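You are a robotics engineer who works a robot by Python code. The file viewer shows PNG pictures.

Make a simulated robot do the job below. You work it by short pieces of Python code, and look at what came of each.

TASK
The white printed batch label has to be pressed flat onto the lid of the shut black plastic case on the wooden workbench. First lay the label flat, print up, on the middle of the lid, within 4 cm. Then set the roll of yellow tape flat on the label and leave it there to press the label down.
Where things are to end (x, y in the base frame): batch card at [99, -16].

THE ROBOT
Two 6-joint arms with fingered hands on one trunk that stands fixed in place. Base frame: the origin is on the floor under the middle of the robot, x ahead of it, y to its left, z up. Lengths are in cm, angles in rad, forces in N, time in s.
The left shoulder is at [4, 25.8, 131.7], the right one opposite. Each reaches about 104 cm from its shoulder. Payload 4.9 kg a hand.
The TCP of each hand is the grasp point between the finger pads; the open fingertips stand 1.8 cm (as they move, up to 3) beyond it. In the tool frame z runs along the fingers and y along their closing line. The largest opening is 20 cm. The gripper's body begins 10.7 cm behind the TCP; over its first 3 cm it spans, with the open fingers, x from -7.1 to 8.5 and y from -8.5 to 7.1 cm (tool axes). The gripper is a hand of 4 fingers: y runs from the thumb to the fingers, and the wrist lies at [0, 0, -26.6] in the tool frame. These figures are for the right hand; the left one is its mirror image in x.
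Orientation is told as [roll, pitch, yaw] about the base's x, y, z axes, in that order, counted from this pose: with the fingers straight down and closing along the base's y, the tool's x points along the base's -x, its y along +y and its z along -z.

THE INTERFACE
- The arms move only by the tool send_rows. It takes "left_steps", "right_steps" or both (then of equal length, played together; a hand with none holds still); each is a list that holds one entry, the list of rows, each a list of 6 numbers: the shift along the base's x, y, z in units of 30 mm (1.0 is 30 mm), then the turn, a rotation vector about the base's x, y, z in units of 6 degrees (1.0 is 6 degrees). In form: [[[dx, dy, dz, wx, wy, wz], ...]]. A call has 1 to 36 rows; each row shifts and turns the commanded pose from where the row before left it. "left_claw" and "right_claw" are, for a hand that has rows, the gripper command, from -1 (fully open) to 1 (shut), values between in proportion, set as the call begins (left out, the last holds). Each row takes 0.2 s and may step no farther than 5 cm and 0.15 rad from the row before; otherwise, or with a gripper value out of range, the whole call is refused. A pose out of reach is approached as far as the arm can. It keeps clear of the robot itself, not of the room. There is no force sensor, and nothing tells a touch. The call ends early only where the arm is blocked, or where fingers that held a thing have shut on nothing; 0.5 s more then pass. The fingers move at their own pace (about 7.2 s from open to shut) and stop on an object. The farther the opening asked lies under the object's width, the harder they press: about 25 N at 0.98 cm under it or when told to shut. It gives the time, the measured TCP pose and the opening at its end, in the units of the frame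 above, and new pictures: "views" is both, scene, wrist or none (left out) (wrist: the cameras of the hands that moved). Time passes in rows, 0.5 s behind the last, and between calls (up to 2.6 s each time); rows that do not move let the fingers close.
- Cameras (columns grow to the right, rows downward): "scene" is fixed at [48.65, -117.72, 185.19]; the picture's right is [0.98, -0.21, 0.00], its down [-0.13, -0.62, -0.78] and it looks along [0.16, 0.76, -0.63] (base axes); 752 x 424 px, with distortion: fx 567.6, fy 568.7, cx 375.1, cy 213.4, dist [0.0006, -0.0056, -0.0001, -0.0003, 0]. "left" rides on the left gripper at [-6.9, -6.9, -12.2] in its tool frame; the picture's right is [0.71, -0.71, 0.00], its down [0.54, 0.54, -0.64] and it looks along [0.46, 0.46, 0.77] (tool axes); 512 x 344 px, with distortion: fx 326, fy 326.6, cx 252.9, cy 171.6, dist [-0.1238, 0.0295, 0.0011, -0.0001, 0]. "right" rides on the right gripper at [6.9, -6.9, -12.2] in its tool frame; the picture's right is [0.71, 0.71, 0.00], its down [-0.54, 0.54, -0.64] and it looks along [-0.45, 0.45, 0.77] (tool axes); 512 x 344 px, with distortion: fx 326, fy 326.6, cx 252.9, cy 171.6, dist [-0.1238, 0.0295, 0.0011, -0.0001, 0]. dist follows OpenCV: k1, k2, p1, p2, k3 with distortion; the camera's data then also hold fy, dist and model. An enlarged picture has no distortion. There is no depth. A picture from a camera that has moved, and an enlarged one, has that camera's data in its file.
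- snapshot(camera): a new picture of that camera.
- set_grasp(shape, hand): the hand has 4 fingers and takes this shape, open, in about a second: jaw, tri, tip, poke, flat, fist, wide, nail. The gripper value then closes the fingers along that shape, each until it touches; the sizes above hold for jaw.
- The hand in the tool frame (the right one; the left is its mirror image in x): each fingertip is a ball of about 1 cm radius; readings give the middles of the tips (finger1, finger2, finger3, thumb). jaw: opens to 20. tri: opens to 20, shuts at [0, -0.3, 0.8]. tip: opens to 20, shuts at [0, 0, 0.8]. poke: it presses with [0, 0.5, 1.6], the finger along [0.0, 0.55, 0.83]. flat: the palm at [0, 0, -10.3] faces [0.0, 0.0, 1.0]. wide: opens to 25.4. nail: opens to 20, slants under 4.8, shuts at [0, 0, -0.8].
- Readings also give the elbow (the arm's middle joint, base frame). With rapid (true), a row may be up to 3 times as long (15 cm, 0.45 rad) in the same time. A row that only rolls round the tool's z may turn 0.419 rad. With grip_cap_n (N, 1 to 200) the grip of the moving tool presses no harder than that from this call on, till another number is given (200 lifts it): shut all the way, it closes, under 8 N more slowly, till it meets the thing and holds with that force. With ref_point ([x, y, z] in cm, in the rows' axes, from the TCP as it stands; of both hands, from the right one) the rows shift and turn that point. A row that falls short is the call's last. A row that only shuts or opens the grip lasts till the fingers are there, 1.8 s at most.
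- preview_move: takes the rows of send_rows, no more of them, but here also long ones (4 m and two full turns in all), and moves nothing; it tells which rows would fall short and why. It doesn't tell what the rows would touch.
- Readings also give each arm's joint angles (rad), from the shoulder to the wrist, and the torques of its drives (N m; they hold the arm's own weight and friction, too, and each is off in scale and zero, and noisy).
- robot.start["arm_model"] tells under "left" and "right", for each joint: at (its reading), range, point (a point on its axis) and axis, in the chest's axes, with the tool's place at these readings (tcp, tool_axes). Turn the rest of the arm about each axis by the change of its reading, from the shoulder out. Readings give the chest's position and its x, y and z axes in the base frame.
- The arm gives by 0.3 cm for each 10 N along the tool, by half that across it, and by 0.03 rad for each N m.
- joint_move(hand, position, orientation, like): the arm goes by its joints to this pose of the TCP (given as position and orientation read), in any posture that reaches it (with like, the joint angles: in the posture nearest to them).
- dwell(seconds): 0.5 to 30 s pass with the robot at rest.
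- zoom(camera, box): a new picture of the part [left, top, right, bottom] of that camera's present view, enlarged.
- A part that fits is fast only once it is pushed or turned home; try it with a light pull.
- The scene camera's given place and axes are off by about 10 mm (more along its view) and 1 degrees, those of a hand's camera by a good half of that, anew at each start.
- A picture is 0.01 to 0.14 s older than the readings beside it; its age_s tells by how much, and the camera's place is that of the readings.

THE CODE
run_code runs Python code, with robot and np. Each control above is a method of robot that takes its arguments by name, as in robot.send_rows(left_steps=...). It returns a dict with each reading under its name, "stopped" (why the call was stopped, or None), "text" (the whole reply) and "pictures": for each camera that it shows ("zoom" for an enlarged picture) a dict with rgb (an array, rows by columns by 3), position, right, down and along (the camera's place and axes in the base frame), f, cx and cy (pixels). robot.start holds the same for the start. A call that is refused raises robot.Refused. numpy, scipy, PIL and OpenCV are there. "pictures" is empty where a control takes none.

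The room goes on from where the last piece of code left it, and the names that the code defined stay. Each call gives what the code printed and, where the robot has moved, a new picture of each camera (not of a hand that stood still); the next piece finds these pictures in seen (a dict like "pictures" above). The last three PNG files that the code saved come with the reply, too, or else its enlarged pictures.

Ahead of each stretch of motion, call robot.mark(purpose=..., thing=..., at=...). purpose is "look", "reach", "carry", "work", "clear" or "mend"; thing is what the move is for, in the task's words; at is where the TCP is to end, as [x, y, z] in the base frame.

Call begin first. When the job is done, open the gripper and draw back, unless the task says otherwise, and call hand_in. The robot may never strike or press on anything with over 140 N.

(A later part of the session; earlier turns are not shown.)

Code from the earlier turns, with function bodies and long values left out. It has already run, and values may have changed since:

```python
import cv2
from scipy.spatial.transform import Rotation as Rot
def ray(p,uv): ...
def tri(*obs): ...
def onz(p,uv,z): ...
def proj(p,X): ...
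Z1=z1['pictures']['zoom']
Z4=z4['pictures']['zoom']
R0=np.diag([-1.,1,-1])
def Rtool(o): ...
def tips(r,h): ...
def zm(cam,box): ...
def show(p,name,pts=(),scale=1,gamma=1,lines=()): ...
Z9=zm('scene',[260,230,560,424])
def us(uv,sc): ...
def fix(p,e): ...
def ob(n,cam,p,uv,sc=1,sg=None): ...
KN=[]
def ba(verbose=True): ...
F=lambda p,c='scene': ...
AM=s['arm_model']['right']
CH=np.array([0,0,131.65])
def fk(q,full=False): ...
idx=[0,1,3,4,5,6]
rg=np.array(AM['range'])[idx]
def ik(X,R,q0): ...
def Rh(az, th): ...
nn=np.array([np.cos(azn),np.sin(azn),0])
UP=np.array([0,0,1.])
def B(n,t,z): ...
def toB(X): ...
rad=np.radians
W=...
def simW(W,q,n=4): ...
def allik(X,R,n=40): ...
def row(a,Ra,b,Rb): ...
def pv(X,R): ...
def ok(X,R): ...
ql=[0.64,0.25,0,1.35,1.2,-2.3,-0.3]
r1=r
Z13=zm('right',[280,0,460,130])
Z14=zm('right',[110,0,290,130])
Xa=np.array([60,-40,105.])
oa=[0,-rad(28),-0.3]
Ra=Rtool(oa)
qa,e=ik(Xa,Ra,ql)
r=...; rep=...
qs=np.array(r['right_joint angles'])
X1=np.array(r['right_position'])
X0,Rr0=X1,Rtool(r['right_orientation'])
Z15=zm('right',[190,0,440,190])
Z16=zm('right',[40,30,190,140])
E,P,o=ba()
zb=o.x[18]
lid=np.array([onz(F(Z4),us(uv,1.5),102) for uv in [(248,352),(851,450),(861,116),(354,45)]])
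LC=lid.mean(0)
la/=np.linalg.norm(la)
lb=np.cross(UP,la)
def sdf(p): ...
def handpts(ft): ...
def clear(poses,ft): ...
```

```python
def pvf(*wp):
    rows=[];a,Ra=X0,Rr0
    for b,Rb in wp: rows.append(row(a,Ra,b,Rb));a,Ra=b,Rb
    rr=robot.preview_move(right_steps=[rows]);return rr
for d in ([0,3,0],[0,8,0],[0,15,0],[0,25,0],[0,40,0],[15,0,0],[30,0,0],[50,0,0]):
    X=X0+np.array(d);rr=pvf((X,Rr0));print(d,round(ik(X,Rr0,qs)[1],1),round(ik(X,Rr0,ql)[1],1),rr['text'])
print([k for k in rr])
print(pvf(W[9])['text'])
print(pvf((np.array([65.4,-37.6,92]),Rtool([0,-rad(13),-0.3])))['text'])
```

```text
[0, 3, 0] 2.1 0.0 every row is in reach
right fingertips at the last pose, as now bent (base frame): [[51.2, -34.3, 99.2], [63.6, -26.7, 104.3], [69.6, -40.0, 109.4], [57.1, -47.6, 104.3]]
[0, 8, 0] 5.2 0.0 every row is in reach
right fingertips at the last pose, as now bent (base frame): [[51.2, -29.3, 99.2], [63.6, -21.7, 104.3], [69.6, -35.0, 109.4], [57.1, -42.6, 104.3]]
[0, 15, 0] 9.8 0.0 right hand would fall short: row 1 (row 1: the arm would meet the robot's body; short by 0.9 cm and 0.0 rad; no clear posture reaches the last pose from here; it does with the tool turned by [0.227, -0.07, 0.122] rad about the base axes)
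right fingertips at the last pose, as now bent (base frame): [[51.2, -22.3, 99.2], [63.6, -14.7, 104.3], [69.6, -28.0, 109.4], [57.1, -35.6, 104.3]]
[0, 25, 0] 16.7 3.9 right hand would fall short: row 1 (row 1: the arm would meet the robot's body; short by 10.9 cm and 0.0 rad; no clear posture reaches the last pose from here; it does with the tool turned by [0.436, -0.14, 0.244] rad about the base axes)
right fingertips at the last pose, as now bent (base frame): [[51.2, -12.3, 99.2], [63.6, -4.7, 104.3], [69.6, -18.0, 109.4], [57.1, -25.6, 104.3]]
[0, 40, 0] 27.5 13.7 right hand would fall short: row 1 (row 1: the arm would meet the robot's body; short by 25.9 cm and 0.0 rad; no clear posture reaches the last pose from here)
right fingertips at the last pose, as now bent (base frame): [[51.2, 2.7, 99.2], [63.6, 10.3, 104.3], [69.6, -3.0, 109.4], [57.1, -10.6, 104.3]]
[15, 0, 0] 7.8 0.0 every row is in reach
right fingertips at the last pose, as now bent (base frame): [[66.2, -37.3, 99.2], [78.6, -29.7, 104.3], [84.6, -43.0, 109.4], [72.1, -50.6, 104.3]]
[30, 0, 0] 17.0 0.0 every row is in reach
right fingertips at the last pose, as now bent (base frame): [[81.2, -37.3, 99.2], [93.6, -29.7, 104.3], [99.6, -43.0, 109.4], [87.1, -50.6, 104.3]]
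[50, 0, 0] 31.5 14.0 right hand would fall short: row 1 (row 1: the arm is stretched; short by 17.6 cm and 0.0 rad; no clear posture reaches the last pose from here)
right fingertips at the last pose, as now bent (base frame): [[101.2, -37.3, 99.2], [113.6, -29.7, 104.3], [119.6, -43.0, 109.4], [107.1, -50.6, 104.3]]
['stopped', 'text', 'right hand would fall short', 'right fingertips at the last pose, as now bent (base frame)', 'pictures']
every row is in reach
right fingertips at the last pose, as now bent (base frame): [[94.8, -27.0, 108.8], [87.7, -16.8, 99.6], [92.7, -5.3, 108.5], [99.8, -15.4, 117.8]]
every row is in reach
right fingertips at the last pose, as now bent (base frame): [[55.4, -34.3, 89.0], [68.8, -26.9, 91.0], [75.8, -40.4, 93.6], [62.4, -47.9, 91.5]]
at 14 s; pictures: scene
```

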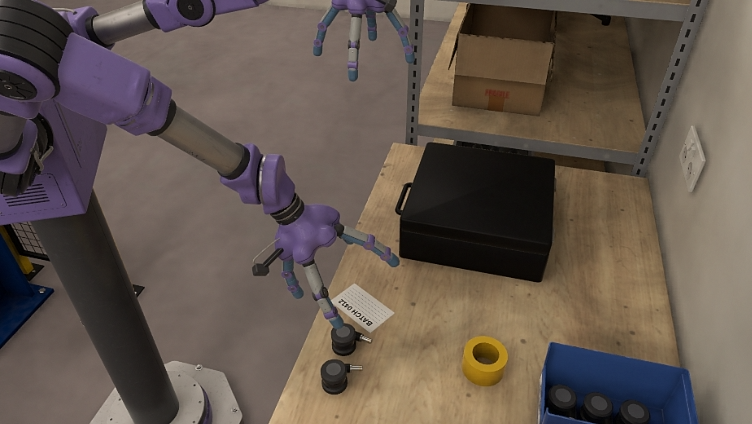

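```python
for lk in ([0.3,0.3,2.1,1,-2.3,-0.2],[0.3,0.3,0,2.1,1,-2.3,-0.2]):
    try: print(robot.joint_move(hand='right',position=[160,-40,105],orientation=[0,-0.5,-0.3],like=lk)['text'])
    except robot.Refused as ex: print('refused',ex)
print(robot.snapshot(camera='scene')['text'])
print(pvf((X0+np.array([0,-5,0]),Rr0))['text'])
print(pvf((X0+np.array([0,-25,0]),Rr0))['text'])
print(pvf((X0+np.array([0,-5,0]),Rr0),(X0+np.array([0,8,0]),Rr0))['text'])
print(pvf((X0+np.array([0,0,25]),Rr0))['text'])
for d in np.arange(0,26,3): print(d,[ (lambda a:(a[0],round(a[1],1)))(ik(X0+np.array([0,-d,0]),Rr0,qq)) for qq in (qs,ql)])
```

```text
refused like must be a list of 7 entries
refused it found no way there; nothing moved
taken
every row is in reach
right fingertips at the last pose, as now bent (base frame): [[51.2, -42.3, 99.2], [63.6, -34.7, 104.3], [69.6, -48.0, 109.4], [57.1, -55.6, 104.3]]
every row is in reach
right fingertips at the last pose, as now bent (base frame): [[51.2, -62.3, 99.2], [63.6, -54.7, 104.3], [69.6, -68.0, 109.4], [57.1, -75.6, 104.3]]
every row is in reach
right fingertips at the last pose, as now bent (base frame): [[51.2, -29.3, 99.2], [63.6, -21.7, 104.3], [69.6, -35.0, 109.4], [57.1, -42.6, 104.3]]
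right hand would fall short: row 1 (row 1: joint 5 at its end (1 is at the shoulder); short by 18.1 cm and 0.017 rad; no clear posture reaches the last pose from here; it does with the tool turned by [0.227, -0.07, 0.122] rad about the base axes)
right fingertips at the last pose, as now bent (base frame): [[51.2, -37.3, 124.2], [63.6, -29.7, 129.3], [69.6, -43.0, 134.4], [57.1, -50.6, 129.3]]
0 [(array([-0.5 ,  2.57,  0.  ,  2.07,  1.57, -0.47,  0.01]), np.float64(0.2)), (array([ 0.35,  0.56,  0.  ,  2.07,  1.37, -2.4 , -0.16]), np.float64(0.0))]
3 [(array([-0.48,  2.44,  0.  ,  2.04,  1.6 , -0.55, -0.09]), np.float64(0.0)), (array([ 0.32,  0.7 ,  0.  ,  2.04,  1.4 , -2.26, -0.21]), np.float64(0.0))]
6 [(array([-0.45,  2.31,  0.  ,  2.01,  1.62, -0.63, -0.2 ]), np.float64(0.0)), (array([ 0.29,  0.83,  0.  ,  2.01,  1.43, -2.12, -0.27]), np.float64(0.0))]
9 [(array([-0.42,  2.19,  0.  ,  1.97,  1.64, -0.71, -0.3 ]), np.float64(0.0)), (array([ 0.26,  0.95,  0.  ,  1.97,  1.45, -1.98, -0.33]), np.float64(0.0))]
12 [(array([-0.38,  2.08,  0.  ,  1.92,  1.67, -0.78, -0.4 ]), np.float64(0.0)), (array([ 0.22,  1.06,  0.  ,  1.92,  1.48, -1.85, -0.4 ]), np.float64(0.0))]
15 [(array([-0.34,  1.98,  0.  ,  1.87,  1.69, -0.85, -0.5 ]), np.float64(0.0)), (array([ 0.18,  1.17,  0.  ,  1.87,  1.51, -1.72, -0.47]), np.float64(0.0))]
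18 [(array([-0.3 ,  1.89,  0.  ,  1.82,  1.71, -0.92, -0.59]), np.float64(0.0)), (array([ 0.14,  1.26,  0.  ,  1.82,  1.54, -1.6 , -0.55]), np.float64(0.0))]
21 [(array([-0.26,  1.81,  0.  ,  1.75,  1.74, -0.97, -0.68]), np.float64(0.0)), (array([ 0.1 ,  1.33,  0.  ,  1.75,  1.58, -1.5 , -0.63]), np.float64(0.0))]
24 [(array([-0.24,  1.76,  0.  ,  1.69,  1.77, -1.  , -0.77]), np.float64(0.0)), (array([ 0.08,  1.38,  0.  ,  1.69,  1.61, -1.43, -0.72]), np.float64(0.0))]
at 14 s; pictures: scene
```

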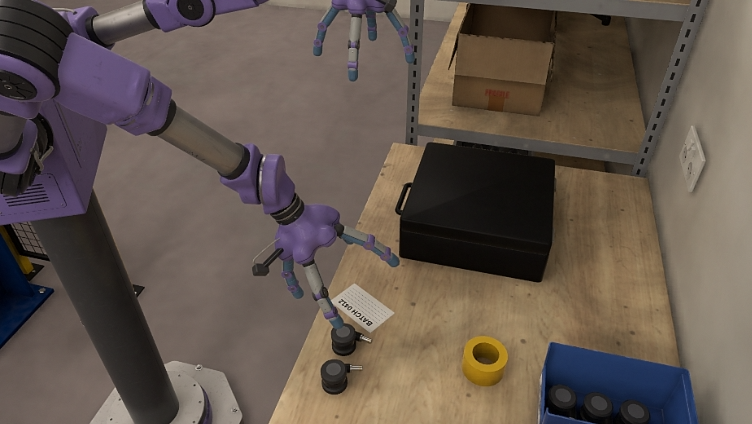

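```python
def jac(q):
    x,R=fk(q);J=[]
    for i in idx:
        p=np.array(q,float);p[i]+=1e-5;x2,R2=fk(p);J.append(np.r_[(x2-x)/100,Rot.from_matrix(R2@R.T).as_rotvec()]/1e-5)
    return np.array(J).T
Cs=np.array([4,-25.81-37.4,131.65])
def foldpose(a,el,lean,yaw,eps):
    R=Rtool([0,-rad(lean),yaw]);sy=(a-37.4)/39.9;c=np.sqrt(1-sy*sy)
    u=np.array([c*np.cos(rad(el)),-sy,c*np.sin(rad(el))])
    return Cs+(39.9+eps)*u+26.57*R[:,2],R
Xc,Rc=Xa.copy(),Ra.copy()   # last commanded pose
X0,Rr0=Xc,Rc
print(Xc,Rot.from_matrix(Rc@R0).as_euler('xyz'))
for el in (30,15,0):
    for eps in (2,1,0.5,0.2,0,-0.3):
        X,R=foldpose(42,el,48,-0.1,eps);a1=ik(X,R,qs);a2=ik(X,R,ql);print(el,eps,X,a1[0],round(a1[1],2),a2[0],round(a2[1],2))
    print(pvf(foldpose(42,el,48,-0.1,5),foldpose(42,el,48,-0.1,-3))['text'].split('\n')[0])
```

```text
[ 60. -40. 105.] [-0.   -0.49 -0.3 ]
30 2 [ 59.69 -70.01 134.68] [ 0.53  1.57  0.    1.53  1.95 -1.52 -1.08] 0.96 [ 0.53  1.57  0.    1.53  1.95 -1.52 -1.08] 0.96
30 1 [ 58.83 -69.9  134.18] [ 0.53  1.57  0.    1.53  1.97 -1.55 -1.07] 1.73 [ 0.53  1.57  0.    1.53  1.97 -1.55 -1.07] 1.73
30 0.5 [ 58.4  -69.84 133.94] [ 0.53  1.57  0.    1.53  1.97 -1.56 -1.07] 2.11 [ 0.53  1.57  0.    1.53  1.97 -1.56 -1.07] 2.11
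30 0.2 [ 58.14 -69.8  133.79] [ 0.53  1.57  0.    1.53  1.97 -1.57 -1.07] 2.33 [ 0.53  1.57  0.    1.53  1.97 -1.57 -1.07] 2.33
30 0 [ 57.97 -69.78 133.69] [ 0.53  1.57  0.    1.53  1.98 -1.57 -1.06] 2.49 [ 0.53  1.57  0.    1.53  1.98 -1.57 -1.06] 2.49
30 -0.3 [ 57.71 -69.75 133.54] [ 0.53  1.57  0.    1.53  1.98 -1.58 -1.06] 2.71 [ 0.53  1.57  0.    1.53  1.98 -1.58 -1.06] 2.71
right hand would fall short: row 2 (row 2: the arm can't take that pose from this posture; short by 6.3 cm and 0.0 rad; no clear posture reaches the last pose from here; it does with the tool turned by [0.017, 0.262, 0.0] rad about the base axes)
15 2 [ 63.85 -70.01 124.64] [ 0.27  1.57  0.    1.53  1.84 -1.2  -1.18] 1.01 [ 0.27  1.57  0.    1.53  1.84 -1.2  -1.18] 1.01
15 1 [ 62.89 -69.9  124.39] [ 0.27  1.57  0.    1.53  1.85 -1.23 -1.17] 1.81 [ 0.27  1.57  0.    1.53  1.85 -1.23 -1.17] 1.81
15 0.5 [ 62.41 -69.84 124.26] [ 0.28  1.57  0.    1.53  1.86 -1.24 -1.17] 2.2 [ 0.28  1.57  0.    1.53  1.86 -1.24 -1.17] 2.2
15 0.2 [ 62.12 -69.8  124.18] [ 0.28  1.57  0.    1.53  1.86 -1.25 -1.17] 2.44 [ 0.28  1.57  0.    1.53  1.86 -1.25 -1.17] 2.44
15 0 [ 61.93 -69.78 124.13] [ 0.28  1.57  0.    1.53  1.87 -1.25 -1.17] 2.6 [ 0.28  1.57  0.    1.53  1.87 -1.25 -1.17] 2.6
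15 -0.3 [ 61.64 -69.75 124.05] [ 0.28  1.57  0.    1.53  1.87 -1.26 -1.16] 2.84 [ 0.28  1.57  0.    1.53  1.87 -1.26 -1.16] 2.84
right hand would fall short: row 2 (row 2: the arm can't take that pose from this posture; short by 6.4 cm and 0.0 rad; no clear posture reaches the last pose from here; it does with the tool turned by [0.017, 0.262, 0.0] rad about the base axes)
0 2 [ 65.27 -70.01 113.87] [ 0.01  1.57  0.    1.53  1.75 -0.89 -1.26] 1.08 [ 0.01  1.57  0.    1.53  1.75 -0.89 -1.26] 1.08
0 1 [ 64.27 -69.9  113.87] [ 0.02  1.57  0.    1.52  1.76 -0.91 -1.25] 1.93 [ 0.02  1.57  0.    1.52  1.76 -0.91 -1.25] 1.93
0 0.5 [ 63.78 -69.84 113.87] [ 0.02  1.57  0.    1.52  1.76 -0.93 -1.25] 2.35 [ 0.02  1.57  0.    1.52  1.76 -0.93 -1.25] 2.35
0 0.2 [ 63.48 -69.8  113.87] [ 0.02  1.57  0.    1.52  1.77 -0.94 -1.25] 2.61 [ 0.02  1.57  0.    1.52  1.77 -0.94 -1.25] 2.61
0 0 [ 63.28 -69.78 113.87] [ 0.02  1.57  0.    1.52  1.77 -0.94 -1.25] 2.78 [ 0.02  1.57  0.    1.52  1.77 -0.94 -1.25] 2.78
0 -0.3 [ 62.98 -69.75 113.87] [ 0.03  1.57  0.    1.52  1.77 -0.95 -1.25] 3.03 [ 0.03  1.57  0.    1.52  1.77 -0.95 -1.25] 3.03
right hand would fall short: row 2 (row 2: the arm can't take that pose from this posture; short by 6.3 cm and 0.0 rad; no clear posture reaches the last pose from here; it does with the tool turned by [-0.209, 0.401, -0.279] rad about the base axes)
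at 14 s; pictures: scene
```

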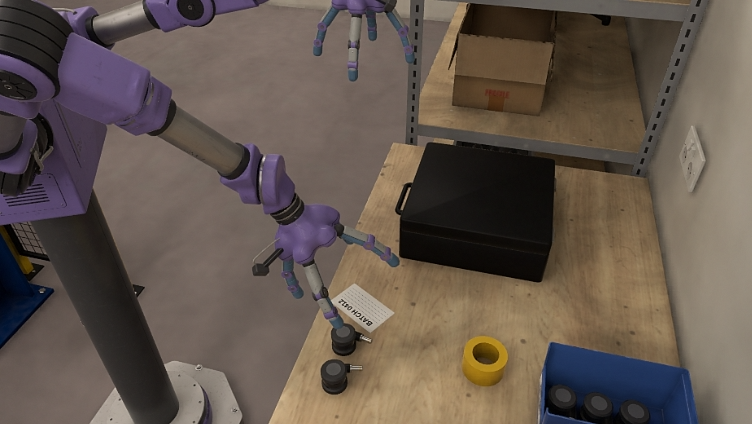

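```python
def jac(q):
    T=np.eye(4);ax=[];pt=[]
    for i in idx:
        a=np.array(AM['axis'][i]);a=a/np.linalg.norm(a);p=np.array(AM['point'][i])
        ax.append(T[:3,:3]@a);pt.append(T[:3,:3]@p+T[:3,3])
        R=cv2.Rodrigues(a*(q[i]-AM['at'][i]))[0];M=np.eye(4);M[:3,:3]=R;M[:3,3]=p-R@p;T=T@M
    X=T[:3,:3]@np.array(AM['tcp'])+T[:3,3];R=T[:3,:3]@np.array(AM['tool_axes']).T
    ax=np.array(ax);return np.r_[np.cross(ax,(X-np.array(pt))/100).T,ax.T],X+CH,R
def simfollow(poses,q,model,dt=0.02):
    q=np.array(q,float);v=np.zeros(6);out=[];n=int(0.2/dt)
    for (a,Ra_),(b,Rb) in zip(poses[:-1],poses[1:]):
        w=Rot.from_matrix(Rb@Ra_.T).as_rotvec()
        for k in range(n):
            u=(k+1)/n;Xd=a+(b-a)*u;Rd=cv2.Rodrigues(w*u)[0]@Ra_
            J,X,R=jac(q);e=np.r_[(Xd-X)/100,Rot.from_matrix(Rd@R.T).as_rotvec()]
            if model[0]=='dls':
                Wt=np.diag([1,1,1,model[2],model[2],model[2]]);A=Wt@J
                v=np.linalg.solve(A.T@A+model[1]**2*np.eye(6),A.T@Wt@e)/0.1
            else:
                K=np.zeros((6,6));K[:3,:3]=R@np.diag([6667,6667,3333.])@R.T;K[3:,3:]=33*np.eye(3)
                M=np.diag([.5,.5,.25,.04,.04,.02])+2.5*J[:3].T@J[:3];sc=np.array([1,1,.6,.12,.12,.1]);H=J.T@K@J;v0=v.copy()
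                for it in range(4): v=np.linalg.solve(M/dt+np.diag(model[1]*sc+model[2]*sc/(np.abs(v)+0.01))+(0.06+dt)*H,M@v0/dt+J.T@K@e)
            q[idx]=np.clip(q[idx]+v*dt,rg[:,0]-.017,rg[:,1]+.017)
        out.append(q.copy())
    return np.array(out)
models=[('dls',.05,.17),('dls',.05,1),('imp',3,.3),('imp',10,.3),('imp',1,1.),('imp',3,2.)]
sm=lambda u:u*u*(3-2*u)
def jpath(a,b,n,f=sm): return [fk(np.array(a)+(np.array(b)-np.array(a))*f(u)) for u in np.linspace(0,1,n+1)[1:]]
qp=qa.copy();q1r=np.array(r1['right_joint angles'])
print('old move',[simfollow([fk(q1r)]+jpath(q1r,qp,13)+[fk(qp)]*3,q1r,m)[-1,1].round(2) for m in models])
for qt,qb in [([0.5,1.5,0,1.55,1.85,-1.6,-0.9],[0.0,1.5,0,1.55,1.7,-0.8,-0.9]),([0.35,1.5,0,1.75,1.8,-1.6,-0.7],[0.0,1.5,0,1.75,1.7,-0.8,-0.7]),([0.3,1.5,0,1.5,1.8,-1.6,-0.7],[-0.1,1.5,0,1.5,1.7,-0.5,-0.7])]:
    ps=[fk(qp)]+jpath(qp,qt,16)+[fk(qt)]*8+jpath(qt,qb,10)+[fk(qb)]*8+jpath(qb,qp,16)
    print(fk(qt)[0],fk(qb)[0],clear(ps,r['right_fingertips']))
    for m in models:
        Q=simfollow(ps,qs,m);print('  ',m,Q[[15,23,28,33,41,46,57],1])
```

```text
old move [np.float64(2.58), np.float64(2.58), np.float64(2.58), np.float64(2.34), np.float64(2.58), np.float64(2.3)]
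[ 60.67 -70.5  130.01] [ 67.48 -67.7  111.82] {'bench': 3.1, 'cas1': 1.3, 'cas2': -0.3, 'tape': 11.6, 'case': 13.6}
   ('dls', 0.05, 0.17) [1.75 1.68 1.53 1.41 1.47 1.41 0.53]
   ('dls', 0.05, 1) [1.71 1.66 1.5  1.44 1.49 1.38 0.52]
   ('imp', 3, 0.3) [1.9  1.84 1.7  1.56 1.56 1.51 0.8 ]
   ('imp', 10, 0.3) [2.01 1.92 1.78 1.65 1.65 1.61 1.7 ]
   ('imp', 1, 1.0) [1.93 1.9  1.74 1.63 1.63 1.61 1.82]
   ('imp', 3, 2.0) [2.02 1.98 1.83 1.73 1.73 1.72 2.06]
[ 60.58 -62.52 122.76] [ 67.44 -55.65 112.67] {'bench': 5.1, 'cas1': 2.3, 'cas2': 2.4, 'tape': 14.8, 'case': 13.6}
   ('dls', 0.05, 0.17) [1.77 1.69 1.53 1.4  1.46 1.43 0.53]
   ('dls', 0.05, 1) [1.72 1.66 1.5  1.43 1.48 1.41 0.52]
   ('imp', 3, 0.3) [1.93 1.86 1.75 1.65 1.65 1.63 2.05]
   ('imp', 10, 0.3) [2.05 1.95 1.84 1.73 1.73 1.71 1.98]
   ('imp', 1, 1.0) [1.97 1.93 1.8  1.73 1.73 1.72 2.46]
   ('imp', 3, 2.0) [2.08 2.03 1.9  1.82 1.82 1.81 2.11]
[ 58.62 -74.04 118.64] [ 69.04 -70.   110.77] {'bench': 1.4, 'cas1': -1.5, 'cas2': -1.4, 'tape': 10.0, 'case': 13.5}
   ('dls', 0.05, 0.17) [1.75 1.68 1.5  1.41 1.48 1.41 0.53]
   ('dls', 0.05, 1) [1.71 1.65 1.48 1.43 1.49 1.39 0.52]
   ('imp', 3, 0.3) [1.89 1.83 1.71 1.59 1.59 1.55 1.35]
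   ('imp', 10, 0.3) [1.98 1.9  1.79 1.67 1.67 1.64 2.07]
   ('imp', 1, 1.0) [1.92 1.89 1.76 1.65 1.65 1.64 2.57]
   ('imp', 3, 2.0) [2.01 1.97 1.84 1.74 1.73 1.71 2.36]
at 14 s; pictures: none, as the robot has not moved
```

```python
qe=ik(np.array([62,-42,112.]),Rtool([0,-rad(42),-0.3]),ql)[0];print(qe)
for qt,qb in [([0.6,1.52,0,1.3,1.85,-1.4,-0.9],[-0.05,1.52,0,1.3,1.7,-0.6,-0.9]),([0.45,1.52,0,1.3,1.85,-0.9,-0.9],[-0.2,1.52,0,1.3,1.7,-0.35,-0.9]),([0.7,1.52,0,1.1,1.85,-1.6,-0.9],[0.0,1.52,0,1.1,1.7,-0.7,-0.9]),([0.8,1.52,0,1.45,1.85,-1.6,-0.9],[-0.1,1.52,0,1.45,1.7,-0.5,-0.9])]:
    ps=[fk(qp)]+jpath(qp,qt,18)+[fk(qt)]*8+jpath(qt,qb,12)+[fk(qb)]*8+jpath(qb,qe,16)
    print(fk(qt)[0],fk(qb)[0],clear(ps,r['right_fingertips']))
    for m in models[1:]:
        Q=simfollow(ps,qs,m);print('  ',m,Q[[17,25,31,37,45,50,61],1])
```

```text
[ 0.37  0.64  0.    2.15  1.19 -2.2  -0.26]
[ 60.35 -81.13 137.16] [ 66.02 -82.68 112.48] {'bench': 3.2, 'cas1': -0.9, 'cas2': -1.3, 'tape': 12.1, 'case': 13.6}
   ('dls', 0.05, 1) [1.69 1.64 1.5  1.46 1.5  1.43 0.65]
   ('imp', 3, 0.3) [1.87 1.82 1.65 1.48 1.48 1.41 0.88]
   ('imp', 10, 0.3) [1.94 1.88 1.73 1.56 1.56 1.5  1.46]
   ('imp', 1, 1.0) [1.89 1.87 1.68 1.49 1.49 1.4  0.99]
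   ('imp', 3, 2.0) [1.97 1.94 1.76 1.61 1.61 1.57 1.62]
[ 66.65 -80.26 138.24] [ 65.81 -82.93 108.08] {'bench': 0.2, 'cas1': -1.4, 'cas2': -2.4, 'tape': 9.9, 'case': 13.5}
   ('dls', 0.05, 1) [1.69 1.65 1.54 1.47 1.5  1.46 0.65]
   ('imp', 3, 0.3) [1.82 1.78 1.63 1.47 1.47 1.41 0.9 ]
   ('imp', 10, 0.3) [1.88 1.81 1.67 1.51 1.51 1.46 1.42]
   ('imp', 1, 1.0) [1.85 1.83 1.66 1.51 1.51 1.45 1.23]
   ('imp', 3, 2.0) [1.91 1.87 1.71 1.56 1.56 1.52 1.54]
[ 53.34 -89.98 135.73] [ 60.4  -93.86 113.13] {'bench': 2.0, 'cas1': -0.3, 'cas2': -2.3, 'tape': 11.4, 'case': 13.6}
   ('dls', 0.05, 1) [1.7  1.64 1.5  1.46 1.5  1.4  0.65]
   ('imp', 3, 0.3) [1.87 1.83 1.67 1.49 1.49 1.39 0.83]
   ('imp', 10, 0.3) [1.93 1.88 1.74 1.58 1.58 1.5  1.42]
   ('imp', 1, 1.0) [1.89 1.87 1.7  1.49 1.49 1.37 0.9 ]
   ('imp', 3, 2.0) [1.96 1.94 1.78 1.6  1.6  1.52 1.47]
[ 57.33 -75.57 146.47] [ 68.65 -73.44 111.54] {'bench': 4.0, 'cas1': -0.9, 'cas2': 0.7, 'tape': 12.9, 'case': 13.6}
   ('dls', 0.05, 1) [1.7  1.64 1.44 1.44 1.5  1.46 0.65]
   ('imp', 3, 0.3) [1.89 1.83 1.6  1.38 1.4  1.37 0.89]
   ('imp', 10, 0.3) [1.99 1.91 1.69 1.45 1.45 1.4  1.28]
   ('imp', 1, 1.0) [1.91 1.89 1.63 1.4  1.4  1.36 1.02]
   ('imp', 3, 2.0) [2.01 1.97 1.74 1.52 1.51 1.46 1.43]
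at 14 s; pictures: none, as the robot has not moved
```

```python
def mkrows(ps):
    rows=[];a,Ra_=Xc,Rc
    for b,Rb in ps: rows.append(row(a,Ra_,b,Rb));a,Ra_=b,Rb
    A=np.array(rows);print('rows',len(rows),'max step',np.linalg.norm(A[:,:3],axis=1).max()*3,'max turn',np.linalg.norm(A[:,3:],axis=1).max()*rad(6))
    return rows
def prev(ps): return robot.preview_move(right_steps=[mkrows(ps)])['text'].split('\n')[0]
def go(ps,claw=None,cap=None,force=False):
    global Xc,Rc,r
    rows=mkrows(ps);t=robot.preview_move(right_steps=[rows])['text'].split('\n')[0]
    if 'every row' not in t and not force: print('NOT MOVED:',t);return False
    kw={}
    if claw is not None: kw['right_claw']=float(claw)
    if cap is not None: kw['grip_cap_n']=cap
    r=robot.send_rows(right_steps=[rows],**kw);Xc,Rc=ps[-1];rep(r)
    print('pose error',np.array(r['right_position'])-Xc,np.degrees(Rot.from_matrix(Rtool(r['right_orientation'])@Rc.T).as_rotvec()))
    return r['stopped'] is None
orth=lambda R:Rot.from_matrix(R).as_matrix()
qt,qb=[0.8,1.52,0,1.45,1.85,-1.6,-0.9],[-0.1,1.52,0,1.45,1.7,-0.5,-0.9]
ps=[(x,orth(R)) for x,R in jpath(qp,qt,22)]
ft=[[14.6,0,-1.5],[0,11,.8],[-14.6,0,-1.5],[0,-11,.8]]
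c=clear(ps,ft);t=prev(ps);print(c,t)
if min(c.values())>4 and 'every row' in t:
    robot.mark(purpose='mend',thing='arm posture, elbow down to reach the batch label',at=[float(v) for v in fk(qb)[0]])
    r=robot.set_grasp(shape='tip',hand='right');rep(r)
    go(ps,claw=0.7)
```

```text
rows 22 max step 4.179490640389996 max turn 0.05114702510966148
{'bench': 10.1, 'cas1': 8.5, 'cas2': 8.3, 'tape': 22.0, 'case': 13.5} every row is in reach
t 14.7 stopped None
right_position [59.92, -40.33, 104.94]
right_orientation [0.026, -0.5, -0.308]
right_finger_gap 19.98
right_shape tip
right_fingertips [[14.25, 0.01, -1.04], [0.01, 10.88, 0.82], [-14.34, 0.0, -1.09], [0.0, -11.04, 0.68]]
right_joint angles [-0.501, 2.58, 0.0, 2.068, 1.576, -0.469, 0.009]
right_joint torques [22.17, 7.78, 0.11, -6.03, -0.24, 0.41, -0.08]
right_elbow [22.08, -45.65, 158.06]
rows 22 max step 4.179490640389996 max turn 0.05114702510966148
t 19.7 stopped None
right_position [57.31, -75.55, 146.42]
right_orientation [0.27, -0.991, -0.519]
right_finger_gap 3.13
right_shape tip
right_fingertips [[14.59, -0.02, -1.26], [-0.02, 2.48, 0.79], [-14.54, 0.04, -1.34], [0.02, -2.49, 0.81]]
right_joint angles [0.7, 1.613, 0.0, 1.452, 1.908, -1.491, -0.93]
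right_joint torques [11.93, 19.52, 0.0, 1.97, 0.15, 1.56, -0.06]
right_elbow [5.64, -63.09, 135.17]
right joints allow a turn about the tool's z of [3.84, -2.094]
pose error [-0.02  0.02 -0.05] [-0.1   0.17 -0.  ]
at 20 s; pictures: scene, right
```

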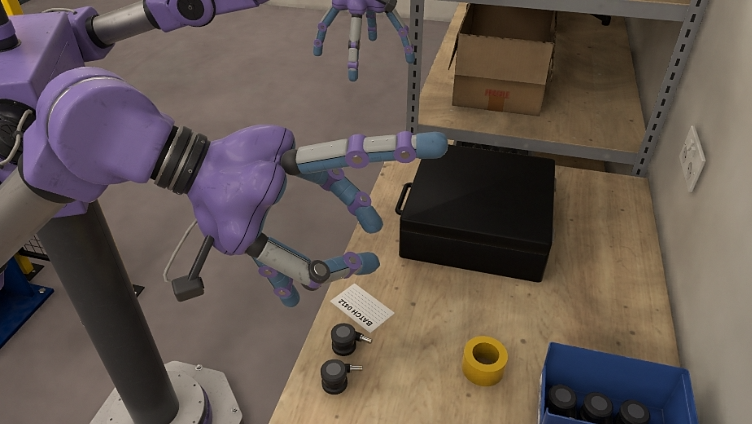

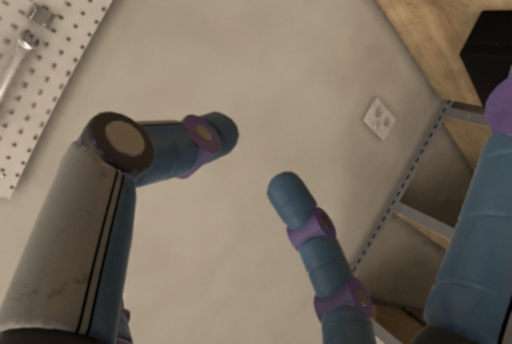

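```python
X0,Rr0=Xc,Rc;FT=r['right_fingertips'];qn=np.array(r['right_joint angles'])
from scipy.interpolate import CubicSpline,PchipInterpolator
def jspl(Q,ts,n):
    f=PchipInterpolator(ts,np.array(Q));return [(x,orth(R)) for x,R in (fk(f(sm(u))) for u in np.linspace(0,1,n+1)[1:])]
ps=jspl([qt,[0.6,1.56,0,1.45,1.83,-1.35,-0.9],[0.25,1.55,0,1.47,1.75,-0.95,-0.9],[0.15,1.3,0,1.65,1.6,-1.15,-0.7]],[0,.22,.62,1],14)
print(prev(ps),ps[-1][0],clear(ps,FT))
print(prev(ps+[fk(qe),(np.array([65.4,-37.6,92]),Rtool([0,-rad(13),-0.3]))]))
for m in [('dls',.003,.17),('dls',.01,.17),('dls',.02,.17),('dls',.05,1),('imp',1,.05)]:
    print(m,simfollow([(Xc,Rc)]+ps+[ps[-1]]*2,qn,m)[:,1])
```

```text
rows 14 max step 5.411250336202228 max turn 0.06902623191709965
every row is in reach [ 66.52 -61.04 108.96] {'bench': 9.8, 'cas1': 7.4, 'cas2': 5.0, 'tape': 17.8, 'case': 35.0}
rows 16 max step 20.758612670407388 max turn 0.506145483078355
every row is in reach
('dls', 0.003, 0.17) [1.62 1.61 1.59 1.56 1.56 1.56 1.56 1.56 1.56 1.52 1.45 1.38 1.33 1.31
 1.3  1.3 ]
('dls', 0.01, 0.17) [1.61 1.6  1.58 1.55 1.52 1.51 1.51 1.52 1.52 1.51 1.46 1.39 1.34 1.31
 1.3  1.3 ]
('dls', 0.02, 0.17) [1.61 1.6  1.58 1.55 1.51 1.48 1.47 1.47 1.48 1.47 1.45 1.39 1.34 1.31
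 1.3  1.3 ]
('dls', 0.05, 1) [1.61 1.6  1.58 1.55 1.5  1.46 1.44 1.44 1.44 1.44 1.42 1.39 1.35 1.32
 1.31 1.3 ]
('imp', 1, 0.05) [1.61 1.6  1.58 1.55 1.51 1.46 1.41 1.38 1.36 1.34 1.32 1.31 1.31 1.31
 1.32 1.32]
at 20 s; pictures: scene
```

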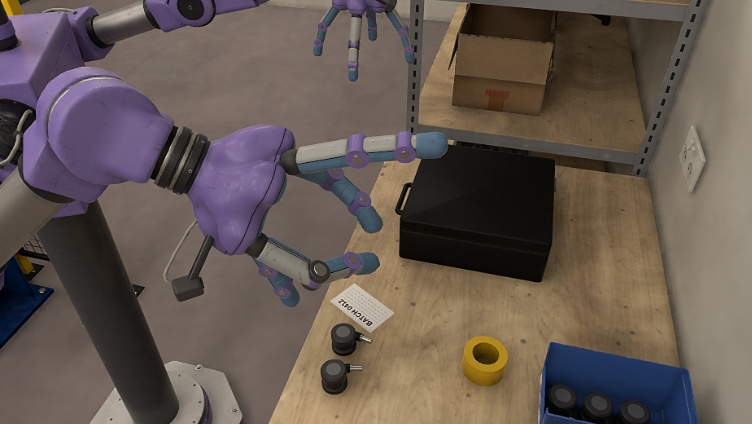

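```python
ps=jspl([qt,[0.62,1.56,0,1.45,1.83,-1.35,-0.9],[0.32,1.55,0,1.47,1.75,-1.0,-0.9],[0.26,1.28,0,1.7,1.6,-1.32,-0.65]],[0,.22,.62,1],15)
c=clear(ps,FT);print(ps[-1][0],c,[simfollow([(Xc,Rc)]+ps+[ps[-1]]*2,qn,m)[-1,1] for m in [('dls',.003,.17),('dls',.02,.17)]])
if min(c.values())>5: go(ps)
```

```text
[ 66.44 -59.48 113.5 ] {'bench': 14.0, 'cas1': 10.5, 'cas2': 9.2, 'tape': 21.4, 'case': 35.3} [np.float64(1.2800888427045436), np.float64(1.2807791267241864)]
rows 15 max step 5.269004889057724 max turn 0.07117795753362513
Traceback (most recent call last):
  File "code24", line 4, in <module>
    if min(c.values())>5: go(ps)
                          ~~^^^^
  File "code22", line 15, in go
    r=robot.send_rows(right_steps=[rows],**kw);Xc,Rc=ps[-1];rep(r)
Refused: row 11 steps farther than a row can; nothing moved
at 20 s; pictures: scene
```

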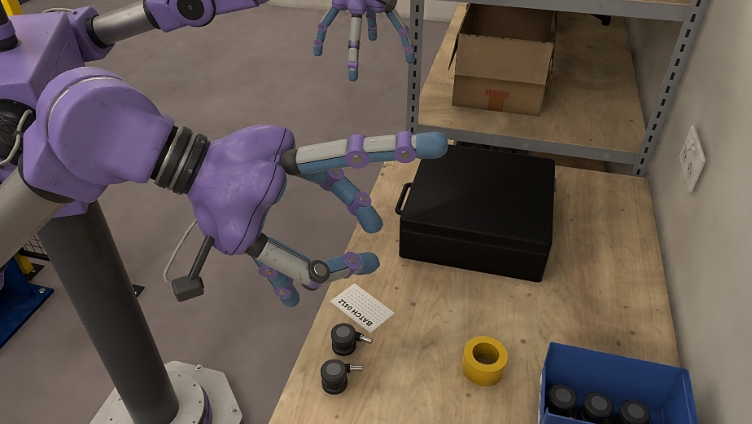

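```python
ps=jspl([qt,[0.62,1.56,0,1.45,1.83,-1.35,-0.9],[0.32,1.55,0,1.47,1.75,-1.0,-0.9],[0.26,1.28,0,1.7,1.6,-1.32,-0.65]],[0,.22,.62,1],17)
go(ps)
```

```text
rows 17 max step 4.744257545843274 max turn 0.064984561738897
t 23.4 stopped None
right_position [66.55, -59.58, 113.39]
right_orientation [0.373, -0.671, -0.544]
right_finger_gap 3.13
right_shape tip
right_fingertips [[14.59, -0.02, -1.26], [-0.02, 2.48, 0.79], [-14.54, 0.04, -1.34], [0.02, -2.49, 0.81]]
right_joint angles [0.26, 1.276, 0.0, 1.698, 1.597, -1.318, -0.656]
right_joint torques [18.64, 20.14, -0.51, 3.97, 0.01, 1.2, -0.06]
right_elbow [10.07, -61.51, 122.11]
right joints allow a turn about the tool's z of [3.665, -2.269]
pose error [ 0.11 -0.1  -0.11] [ 0.02 -0.14  0.07]
at 23 s; pictures: scene, right
```

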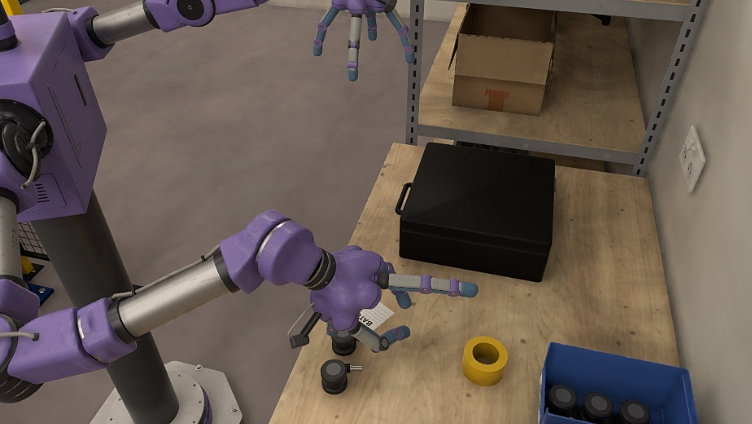

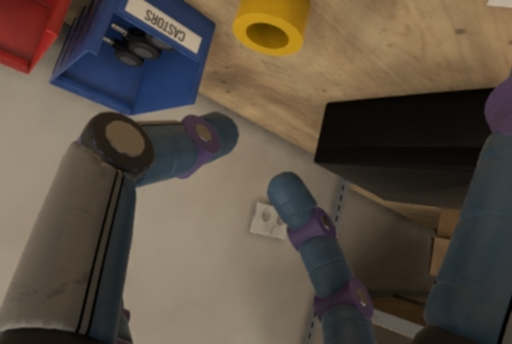

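```python
edge=np.array([onz(F(Z9),us(uv,1.5),zb) for uv in [(103,630),(381,1)]]+[onz(F(Z1),uv,zb) for uv in [(13,420),(198,1)]]+[P['B_corner']]);print([toB(e_) for e_ in edge])
def path(wps,n,ts=None,f=sm):
    wps=[(Xc,Rc)]+list(wps)
    V=np.array([np.r_[x,Rot.from_matrix(R@Rc.T).as_rotvec()] for x,R in wps])
    if ts is None:
        d=np.diff(V,axis=0);ts=np.r_[0,np.cumsum(np.hypot(np.linalg.norm(d[:,:3],axis=1),25*np.linalg.norm(d[:,3:],axis=1))**0.8)]
    ts=np.array(ts,float)/ts[-1];g=PchipInterpolator(ts,V)
    return [(v[:3],Rot.from_rotvec(v[3:]).as_matrix()@Rc) for v in (g(f(u)) for u in np.linspace(0,1,n+1)[1:])]
def at(M,R): return (np.array(M,float)-0.8*R[:,2],R)   # pose with the middle of the two tips at M
def joints(ps,q=None):
    q=np.array(r['right_joint angles']) if q is None else q;out=[]
    for x,R in ps: q,e=ik(x,R,q);out.append(np.r_[q[idx],e])
    return np.array(out)
cc=np.array([P['B_c%d'%i] for i in range(4)]);C0=cc.mean(0);d=cc[2]+cc[3]-cc[0]-cc[1];a0=np.arctan2(d[1],d[0])
hd=lambda a:np.array([np.cos(a),np.sin(a),0])
G0=C0+2.0*hd(a0);Rs=Rtool([0,-rad(13),-0.3]);print(C0,np.degrees(a0),toB(C0),G0)
ps=path([at(G0+np.array([0,-4,11]),Rtool([0.06,-rad(23),-0.33])),at(G0+2.5*UP,Rs)],18)
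c=clear(ps,FT);print(c);print(joints(ps)[::3])
if min(c.values())>1.0:
    robot.mark(purpose='reach',thing='white printed batch label',at=[float(v) for v in at(G0+UP,Rs)[0]])
    go(ps)
```

```text
[array([  0.02, -18.29,  90.32]), array([ 0.02, 36.69, 90.32]), array([ 0.09, -0.13, 90.32]), array([ 0.09, 23.78, 90.32]), array([ 0.18, 79.1 , 90.32])]
[ 64.41 -36.31  90.32] -57.67172519903008 [ 8.97 12.73 90.32] [ 65.48 -38.    90.32]
{'bench': 1.4, 'cas1': 2.2, 'cas2': 8.0, 'tape': 11.4, 'case': 11.6}
[[ 0.27  1.27  1.71  1.59 -1.34 -0.64  0.  ]
 [ 0.34  1.1   1.78  1.51 -1.59 -0.52  0.  ]
 [ 0.43  0.81  1.84  1.41 -1.99 -0.38  0.  ]
 [ 0.47  0.53  1.82  1.33 -2.31 -0.3   0.  ]
 [ 0.49  0.36  1.74  1.24 -2.44 -0.3   0.  ]
 [ 0.49  0.29  1.65  1.16 -2.44 -0.33  0.  ]]
rows 18 max step 2.5496126640141994 max turn 0.046728091585681024
t 27.5 stopped None
right_position [65.32, -37.96, 93.51]
right_orientation [-0.001, -0.228, -0.299]
right_finger_gap 3.13
right_shape tip
right_fingertips [[14.59, -0.02, -1.26], [-0.02, 2.48, 0.79], [-14.54, 0.04, -1.34], [0.02, -2.49, 0.81]]
right_joint angles [0.492, 0.272, 0.0, 1.623, 1.138, -2.431, -0.353]
right_joint torques [25.94, 5.9, -0.33, 11.18, -0.02, 0.55, -0.07]
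right_elbow [23.69, -35.76, 101.72]
right joints allow a turn about the tool's z of [3.316, -2.618]
pose error [ 0.01 -0.02 -0.09] [-0.07 -0.04  0.04]
at 28 s; pictures: scene, right
```

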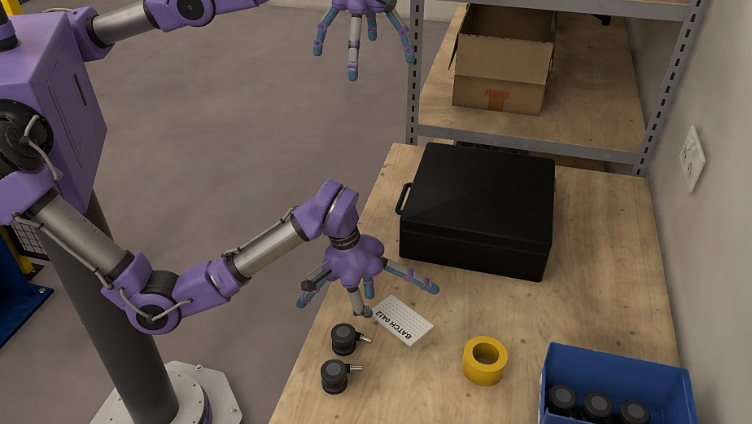

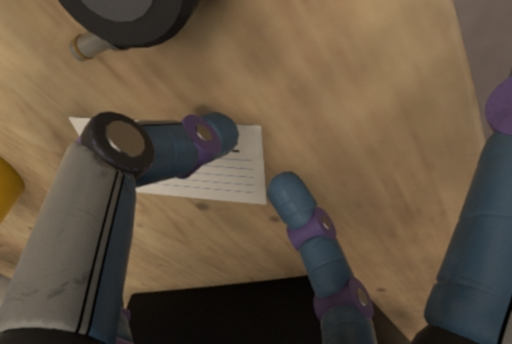

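```python
r3=r
Z17=zm('scene',[320,275,450,360]);Z18=zm('right',[50,60,350,260])
show(F(Z17),'a.png',list(P.values())+list(tips(r,'right')),1.5);show(F(Z18,'right'),'b.png',list(P.values())+list(tips(r,'right')),2)
```

```text
at 28 s; pictures: a.png, b.png
```

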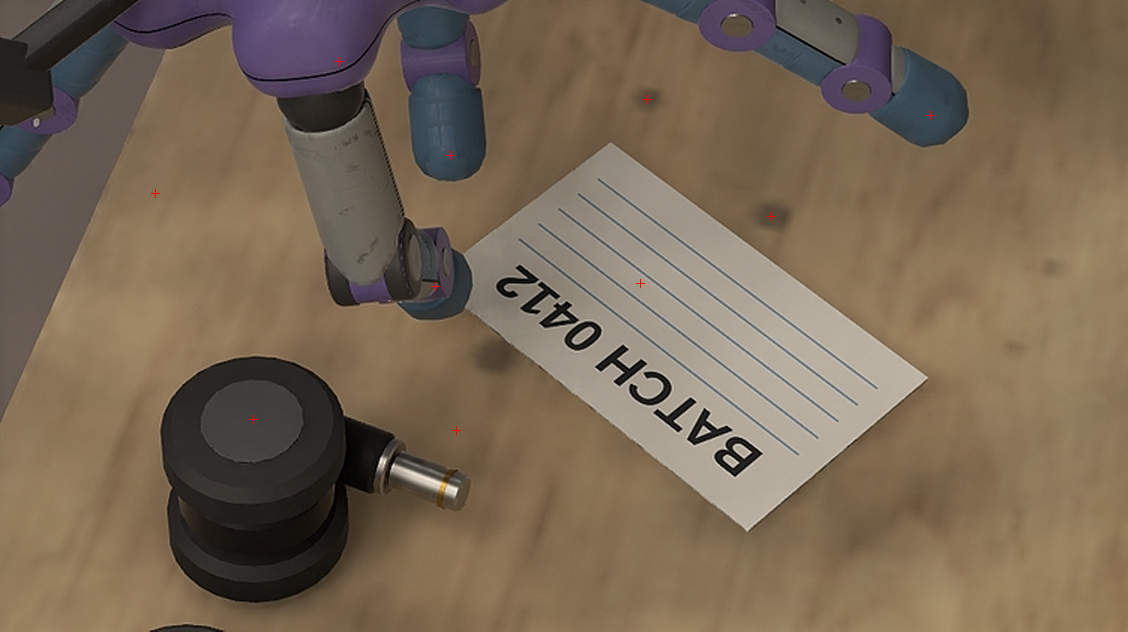

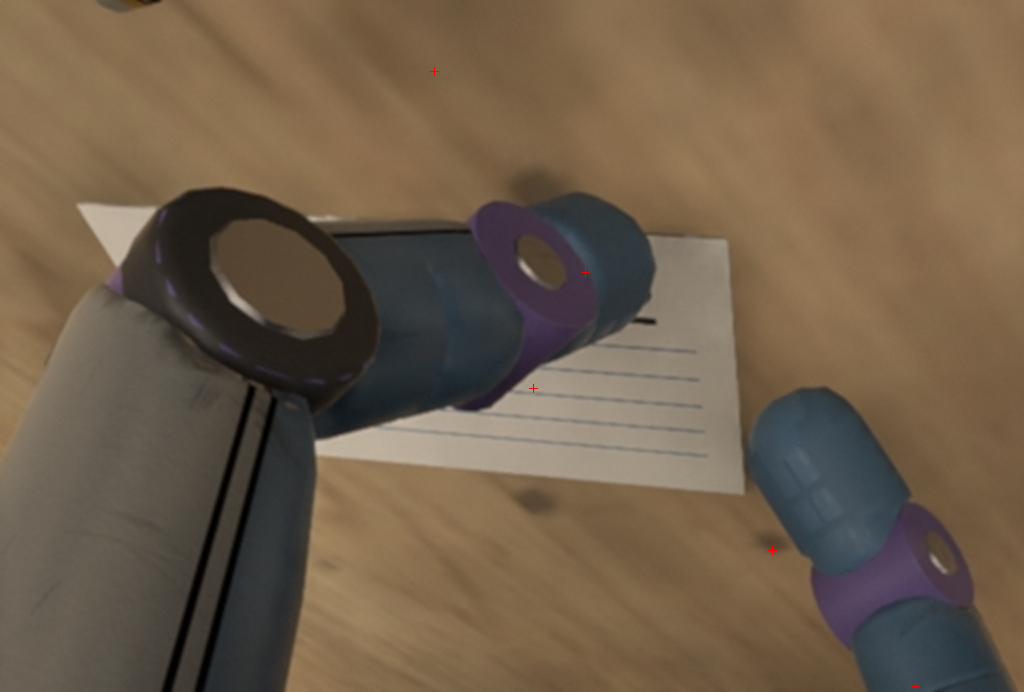

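```python
ob('B_d1','scene',Z17,(611,142),1.5);ob('B_d1','right',Z18,(744.5,494),2,0.003)
ob('B_d3','scene',Z17,(748,531),1.5);ob('B_d3','right',Z18,(76,203),2,0.003)
ob('B_k1','right',Z18,(533.5,501),2,0.003);ob('B_k2','right',Z18,(770,542),2,0.003)
ob('B_k11','scene',Z17,(494,354),1.5,0.001);ob('B_k11','right',Z18,(537,189),2,0.005)
tr=tips(r,'right')
KN+= [('scene',Z17,us((447,146),1.5),tr[1],0.0015),('scene',Z17,us((435,284),1.5),tr[3],0.0015),('scene',Z17,us((932,108),1.5),tr[2],0.0015),
      ('right',Z18,us((590,258),2),tr[3],0.008),('right',Z18,us((810,444),2),tr[1],0.008)]
E,P,o=ba();zb=o.x[18]
cc=np.array([onz(F(Z18,'right'),us((727.5,239),2),zb),P['B_d1'],onz(F(Z17),us((927.5,378),1.5),zb),P['B_d3']]);print(cc,[np.linalg.norm(cc[i]-cc[i-1]) for i in range(4)])
C0=cc.mean(0);d=cc[2]+cc[3]-cc[0]-cc[1];a0=np.arctan2(d[1],d[0]);print(C0,toB(C0),np.degrees(a0))
stem=tri((F(Z17),us((460,492),1.5)),(F(Z15,'right'),us((97,51),2)));print('stem end',stem,toB(stem[0]))
```

```text
scene [ 0.03 -0.12 -0.41] [-0.41  0.55  0.7 ]
right [-0.03 -0.52 -1.03] [-0.15 -0.06 -0.3 ]
left [-0.08 -0.22 -0.72] [ 0.27 -0.16  0.05]
bench z 90.30942349978598 +- 0.10180102789679547 rms 0.47919921729715664 max 1.5638302052084967 xy sd [0.09 0.11]
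B_c0 [ 57.75 -33.07  90.31]
B_c1 [ 64.17 -29.    90.31]
B_c2 [ 70.96 -39.75  90.31]
B_c3 [ 64.55 -43.78  90.31]
B_k1 [ 75.39 -38.14  90.31]
B_k2 [ 73.   -32.75  90.31]
B_k3 [ 76.4  -26.1   90.31]
B_k4 [ 77.23 -17.35  90.31]
B_k5 [ 79.38 -62.4   90.31]
B_k6 [ 54.22 -61.1   90.31]
B_k8 [69.51 -8.63 90.31]
B_k9 [80.27 10.85 90.31]
B_k10 [81.81 14.42 90.31]
B_corner [87.51 26.32 90.31]
cas1 [ 58.51 -45.92  95.13]
cas2 [ 55.07 -54.2   95.13]
tape [ 84.3  -57.37  94.99]
B_k7 [ 94.8  -53.07  90.31]
B_d1 [ 71.53 -34.27  90.31]
B_d3 [ 71.63 -49.07  90.31]
B_k11 [ 66.09 -41.47  90.31]
[[ 65.02 -38.24  90.31]
 [ 71.53 -34.27  90.31]
 [ 78.08 -45.04  90.31]
 [ 71.63 -49.07  90.31]] [np.float64(12.688224927109019), np.float64(7.624846021035857), np.float64(12.61046963522636), np.float64(7.606278535450817)]
[ 71.56 -41.66  90.31] [17.79 11.34 90.31] -58.68301473853911
stem end (array([ 63.77, -47.81,  92.82]), [0.01, 0.01]) [13.79  2.26 92.82]
at 28 s; pictures: none, as the robot has not moved
```

```python
Rt=Rtool(r['right_orientation']);Xt=np.array(r['right_position'])
for nm,p,uv,xx in [('thumb knuckle',F(Z17),us((374,264),1.5),0),('thumb knuckle face',F(Z18,'right'),us((277,277),2),1.25),('thumb distal',F(Z18,'right'),us((541,261),2),1.05),('f2 distal',F(Z18,'right'),us((941,553),2),1.05)]:
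    o_,d_=ray(p,uv);o_=Rt.T@(o_-Xt);d_=Rt.T@d_;print(nm,o_+d_*(xx-o_[0])/d_[0])
G0=C0+2.0*hd(a0);y0=-0.35;Rs=Rtool([0,-rad(3),y0])
ps=path([at(G0+2.0*UP-0.3*nn,Rtool([0,-rad(3.3),y0])),at(G0+0.82*UP,Rs)],13,ts=[0,.72,1])
c=clear(ps,FT);print(c);print(joints(ps)[::3])
print(np.array([[ (x+R@np.array(f))[2]-1-zb for f in FT] for x,R in ps]))
robot.mark(purpose='reach',thing='white printed batch label',at=[float(v) for v in ps[-1][0]])
if min(v for k,v in c.items() if k!='bench')>1.5: go(ps)
```

```text
thumb knuckle [ 0.   -6.66 -4.86]
thumb knuckle face [ 1.25 -6.57 -4.89]
thumb distal [ 1.05 -3.92 -1.58]
f2 distal [ 1.05  4.43 -1.19]
{'bench': -0.2, 'cas1': 2.3, 'cas2': 8.7, 'tape': 4.0, 'case': 11.2}
[[ 0.51  0.27  1.61  1.15 -2.44 -0.35  0.  ]
 [ 0.64  0.28  1.39  1.15 -2.43 -0.39  0.  ]
 [ 0.8   0.29  1.11  1.08 -2.36 -0.48  0.  ]
 [ 0.84  0.28  1.03  1.03 -2.31 -0.53  0.  ]
 [ 0.84  0.28  1.01  1.01 -2.28 -0.55  0.  ]]
[[ 0.33  1.52  6.77  1.49]
 [ 0.58  1.51  6.52  1.48]
 [ 0.94  1.5   6.15  1.47]
 [ 1.34  1.46  5.7   1.43]
 [ 1.72  1.4   5.22  1.37]
 [ 2.02  1.31  4.76  1.29]
 [ 2.2   1.2   4.36  1.18]
 [ 2.24  1.07  4.07  1.05]
 [ 2.12  0.89  3.83  0.87]
 [ 1.8   0.53  3.44  0.51]
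 [ 1.45  0.17  3.06  0.15]
 [ 1.2  -0.08  2.81 -0.1 ]
 [ 1.11 -0.17  2.72 -0.19]]
rows 13 max step 1.53755844228023 max turn 0.0311775037196693
t 30.5 stopped None
right_position [72.54, -43.44, 92.13]
right_orientation [0.002, -0.054, -0.352]
right_finger_gap 3.2
right_shape tip
right_fingertips [[14.59, -0.02, -1.26], [-0.02, 2.48, 0.79], [-14.54, 0.04, -1.34], [0.05, -2.39, 0.81]]
right_joint angles [0.841, 0.283, 0.0, 1.009, 1.012, -2.281, -0.55]
right_joint torques [30.0, 4.1, -0.19, 10.01, 0.07, 0.68, -0.03]
right_elbow [32.8, -36.51, 110.24]
right joints allow a turn about the tool's z of [3.491, -2.443]
pose error [-0.02 -0.09  0.2 ] [ 0.08 -0.13 -0.11]
at 30 s; pictures: scene, right
```

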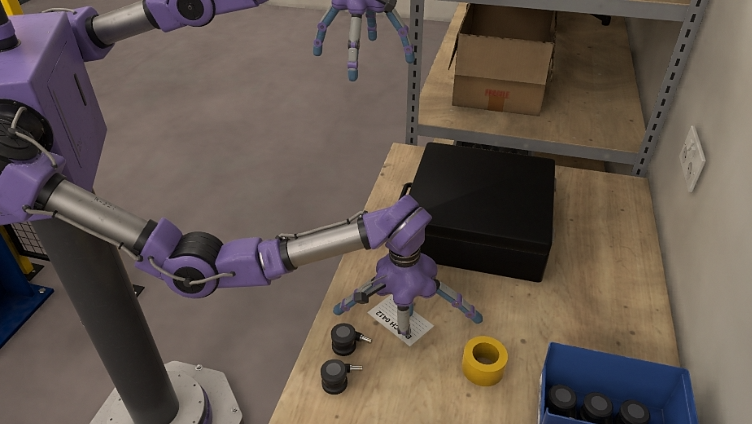

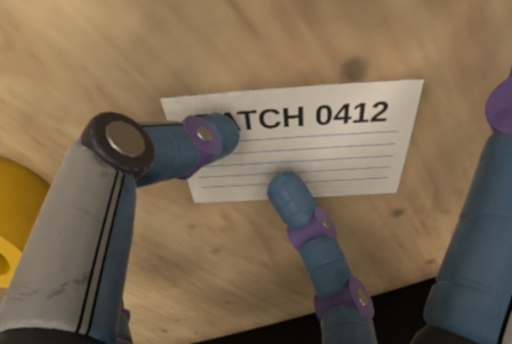

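```python
def handpts(ft):
    out=[((6.9,-6.9,-12.8),2.2),((0,0,-14),4)]
    for i,t_ in enumerate(np.array(ft)):
        rr=np.linalg.norm(t_[:2]);u=np.r_[t_[:2]/rr,0];p=lambda a,z:a*u+np.array([0,0,z]);base=p(5.3,-11.5)
        if i==3: dj,kn=p(rr+1.43,-1.58),p(5.2+0.56*rr,-4.87)
        elif i==1: dj,kn=p(rr+1.95,-1.19),p(4.8+0.56*rr,-4.9)
        else: dj,kn=p(12.9,-3.4),p(10.3,-6.4)
        out+=[(t_,1.0),((t_+dj)/2,1.05),(dj,1.25),((dj+kn)/2,1.2),(kn,1.6),((kn+base)/2,1.4),(base+np.array([0,0,-2]),3.2 if i==3 else 2.4)]
    return np.array([p for p,_ in out],float),np.array([r_ for _,r_ in out])
def cardat(C,a): return np.array([C+sx*6.33*hd(a)+sy*3.8*hd(a+np.pi/2) for sx,sy in ((-1,-1),(-1,1),(1,1),(1,-1))])
aF=rad(-19);CF=B(1.95,11.0,zb);GF=CF+2*hd(aF);print([toB(c_) for c_ in cardat(CF,aF)],toB(GF))
hz=zb+0.82
ps=path([at(B(12.3,11.7,hz),Rtool([0,-rad(4),y0+rad(17)])),at(B(8.5,12.0,hz),Rtool([0,-rad(9),y0+rad(29)]))],14)
c=clear(ps,FT);print(c);print(np.array([toB(x+R@np.array(FT[0])) for x,R in ps]))
print(prev(ps+[at(GF+0.82*UP,Rtool([0,-rad(13),y0+aF-a0]))]))
robot.mark(purpose='work',thing='white printed batch label, slid over the bench edge to get a grip',at=[float(v) for v in GF+1.6*UP])
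if min(v for k,v in c.items() if k!='bench')>1.0: go(ps)
```

```text
[array([-3.72,  6.27, 90.31]), array([-4.89, 13.78, 90.31]), array([ 7.62, 15.73, 90.31]), array([ 8.79,  8.22, 90.31])] [ 3.93 11.31 90.31]
{'bench': -0.2, 'cas1': 1.7, 'cas2': 8.3, 'tape': 4.3, 'case': 8.8}
[[ 4.78  8.24 92.42]
 [ 4.26  8.07 92.42]
 [ 3.49  7.8  92.41]
 [ 2.55  7.45 92.39]
 [ 1.55  7.01 92.35]
 [ 0.55  6.51 92.3 ]
 [-0.38  5.96 92.23]
 [-1.2   5.38 92.14]
 [-1.88  4.81 91.95]
 [-2.42  4.29 91.67]
 [-2.82  3.83 91.37]
 [-3.08  3.47 91.11]
 [-3.23  3.24 90.94]
 [-3.28  3.15 90.88]]
rows 15 max step 4.655993955733505 max turn 0.19905969426030498
every row is in reach
rows 14 max step 1.251670107348703 max turn 0.05410824147826392
t 33.7 stopped None
right_position [63.53, -36.72, 91.97]
right_orientation [-0.005, -0.16, 0.158]
right_finger_gap 2.99
right_shape tip
right_fingertips [[14.59, -0.02, -1.26], [-0.02, 2.28, 0.63], [-14.45, 0.02, -1.27], [0.05, -2.39, 0.81]]
right_joint angles [0.473, 0.298, 0.0, 1.613, 1.3, -2.489, -0.731]
right_joint torques [23.67, 5.13, -0.61, 10.05, 0.26, 0.61, -0.1]
right_elbow [23.06, -36.91, 101.43]
right joints allow a turn about the tool's z of [3.665, -2.269]
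pose error [-0.    0.03  0.05] [-0.25 -0.21  0.06]
at 34 s; pictures: scene, right
```

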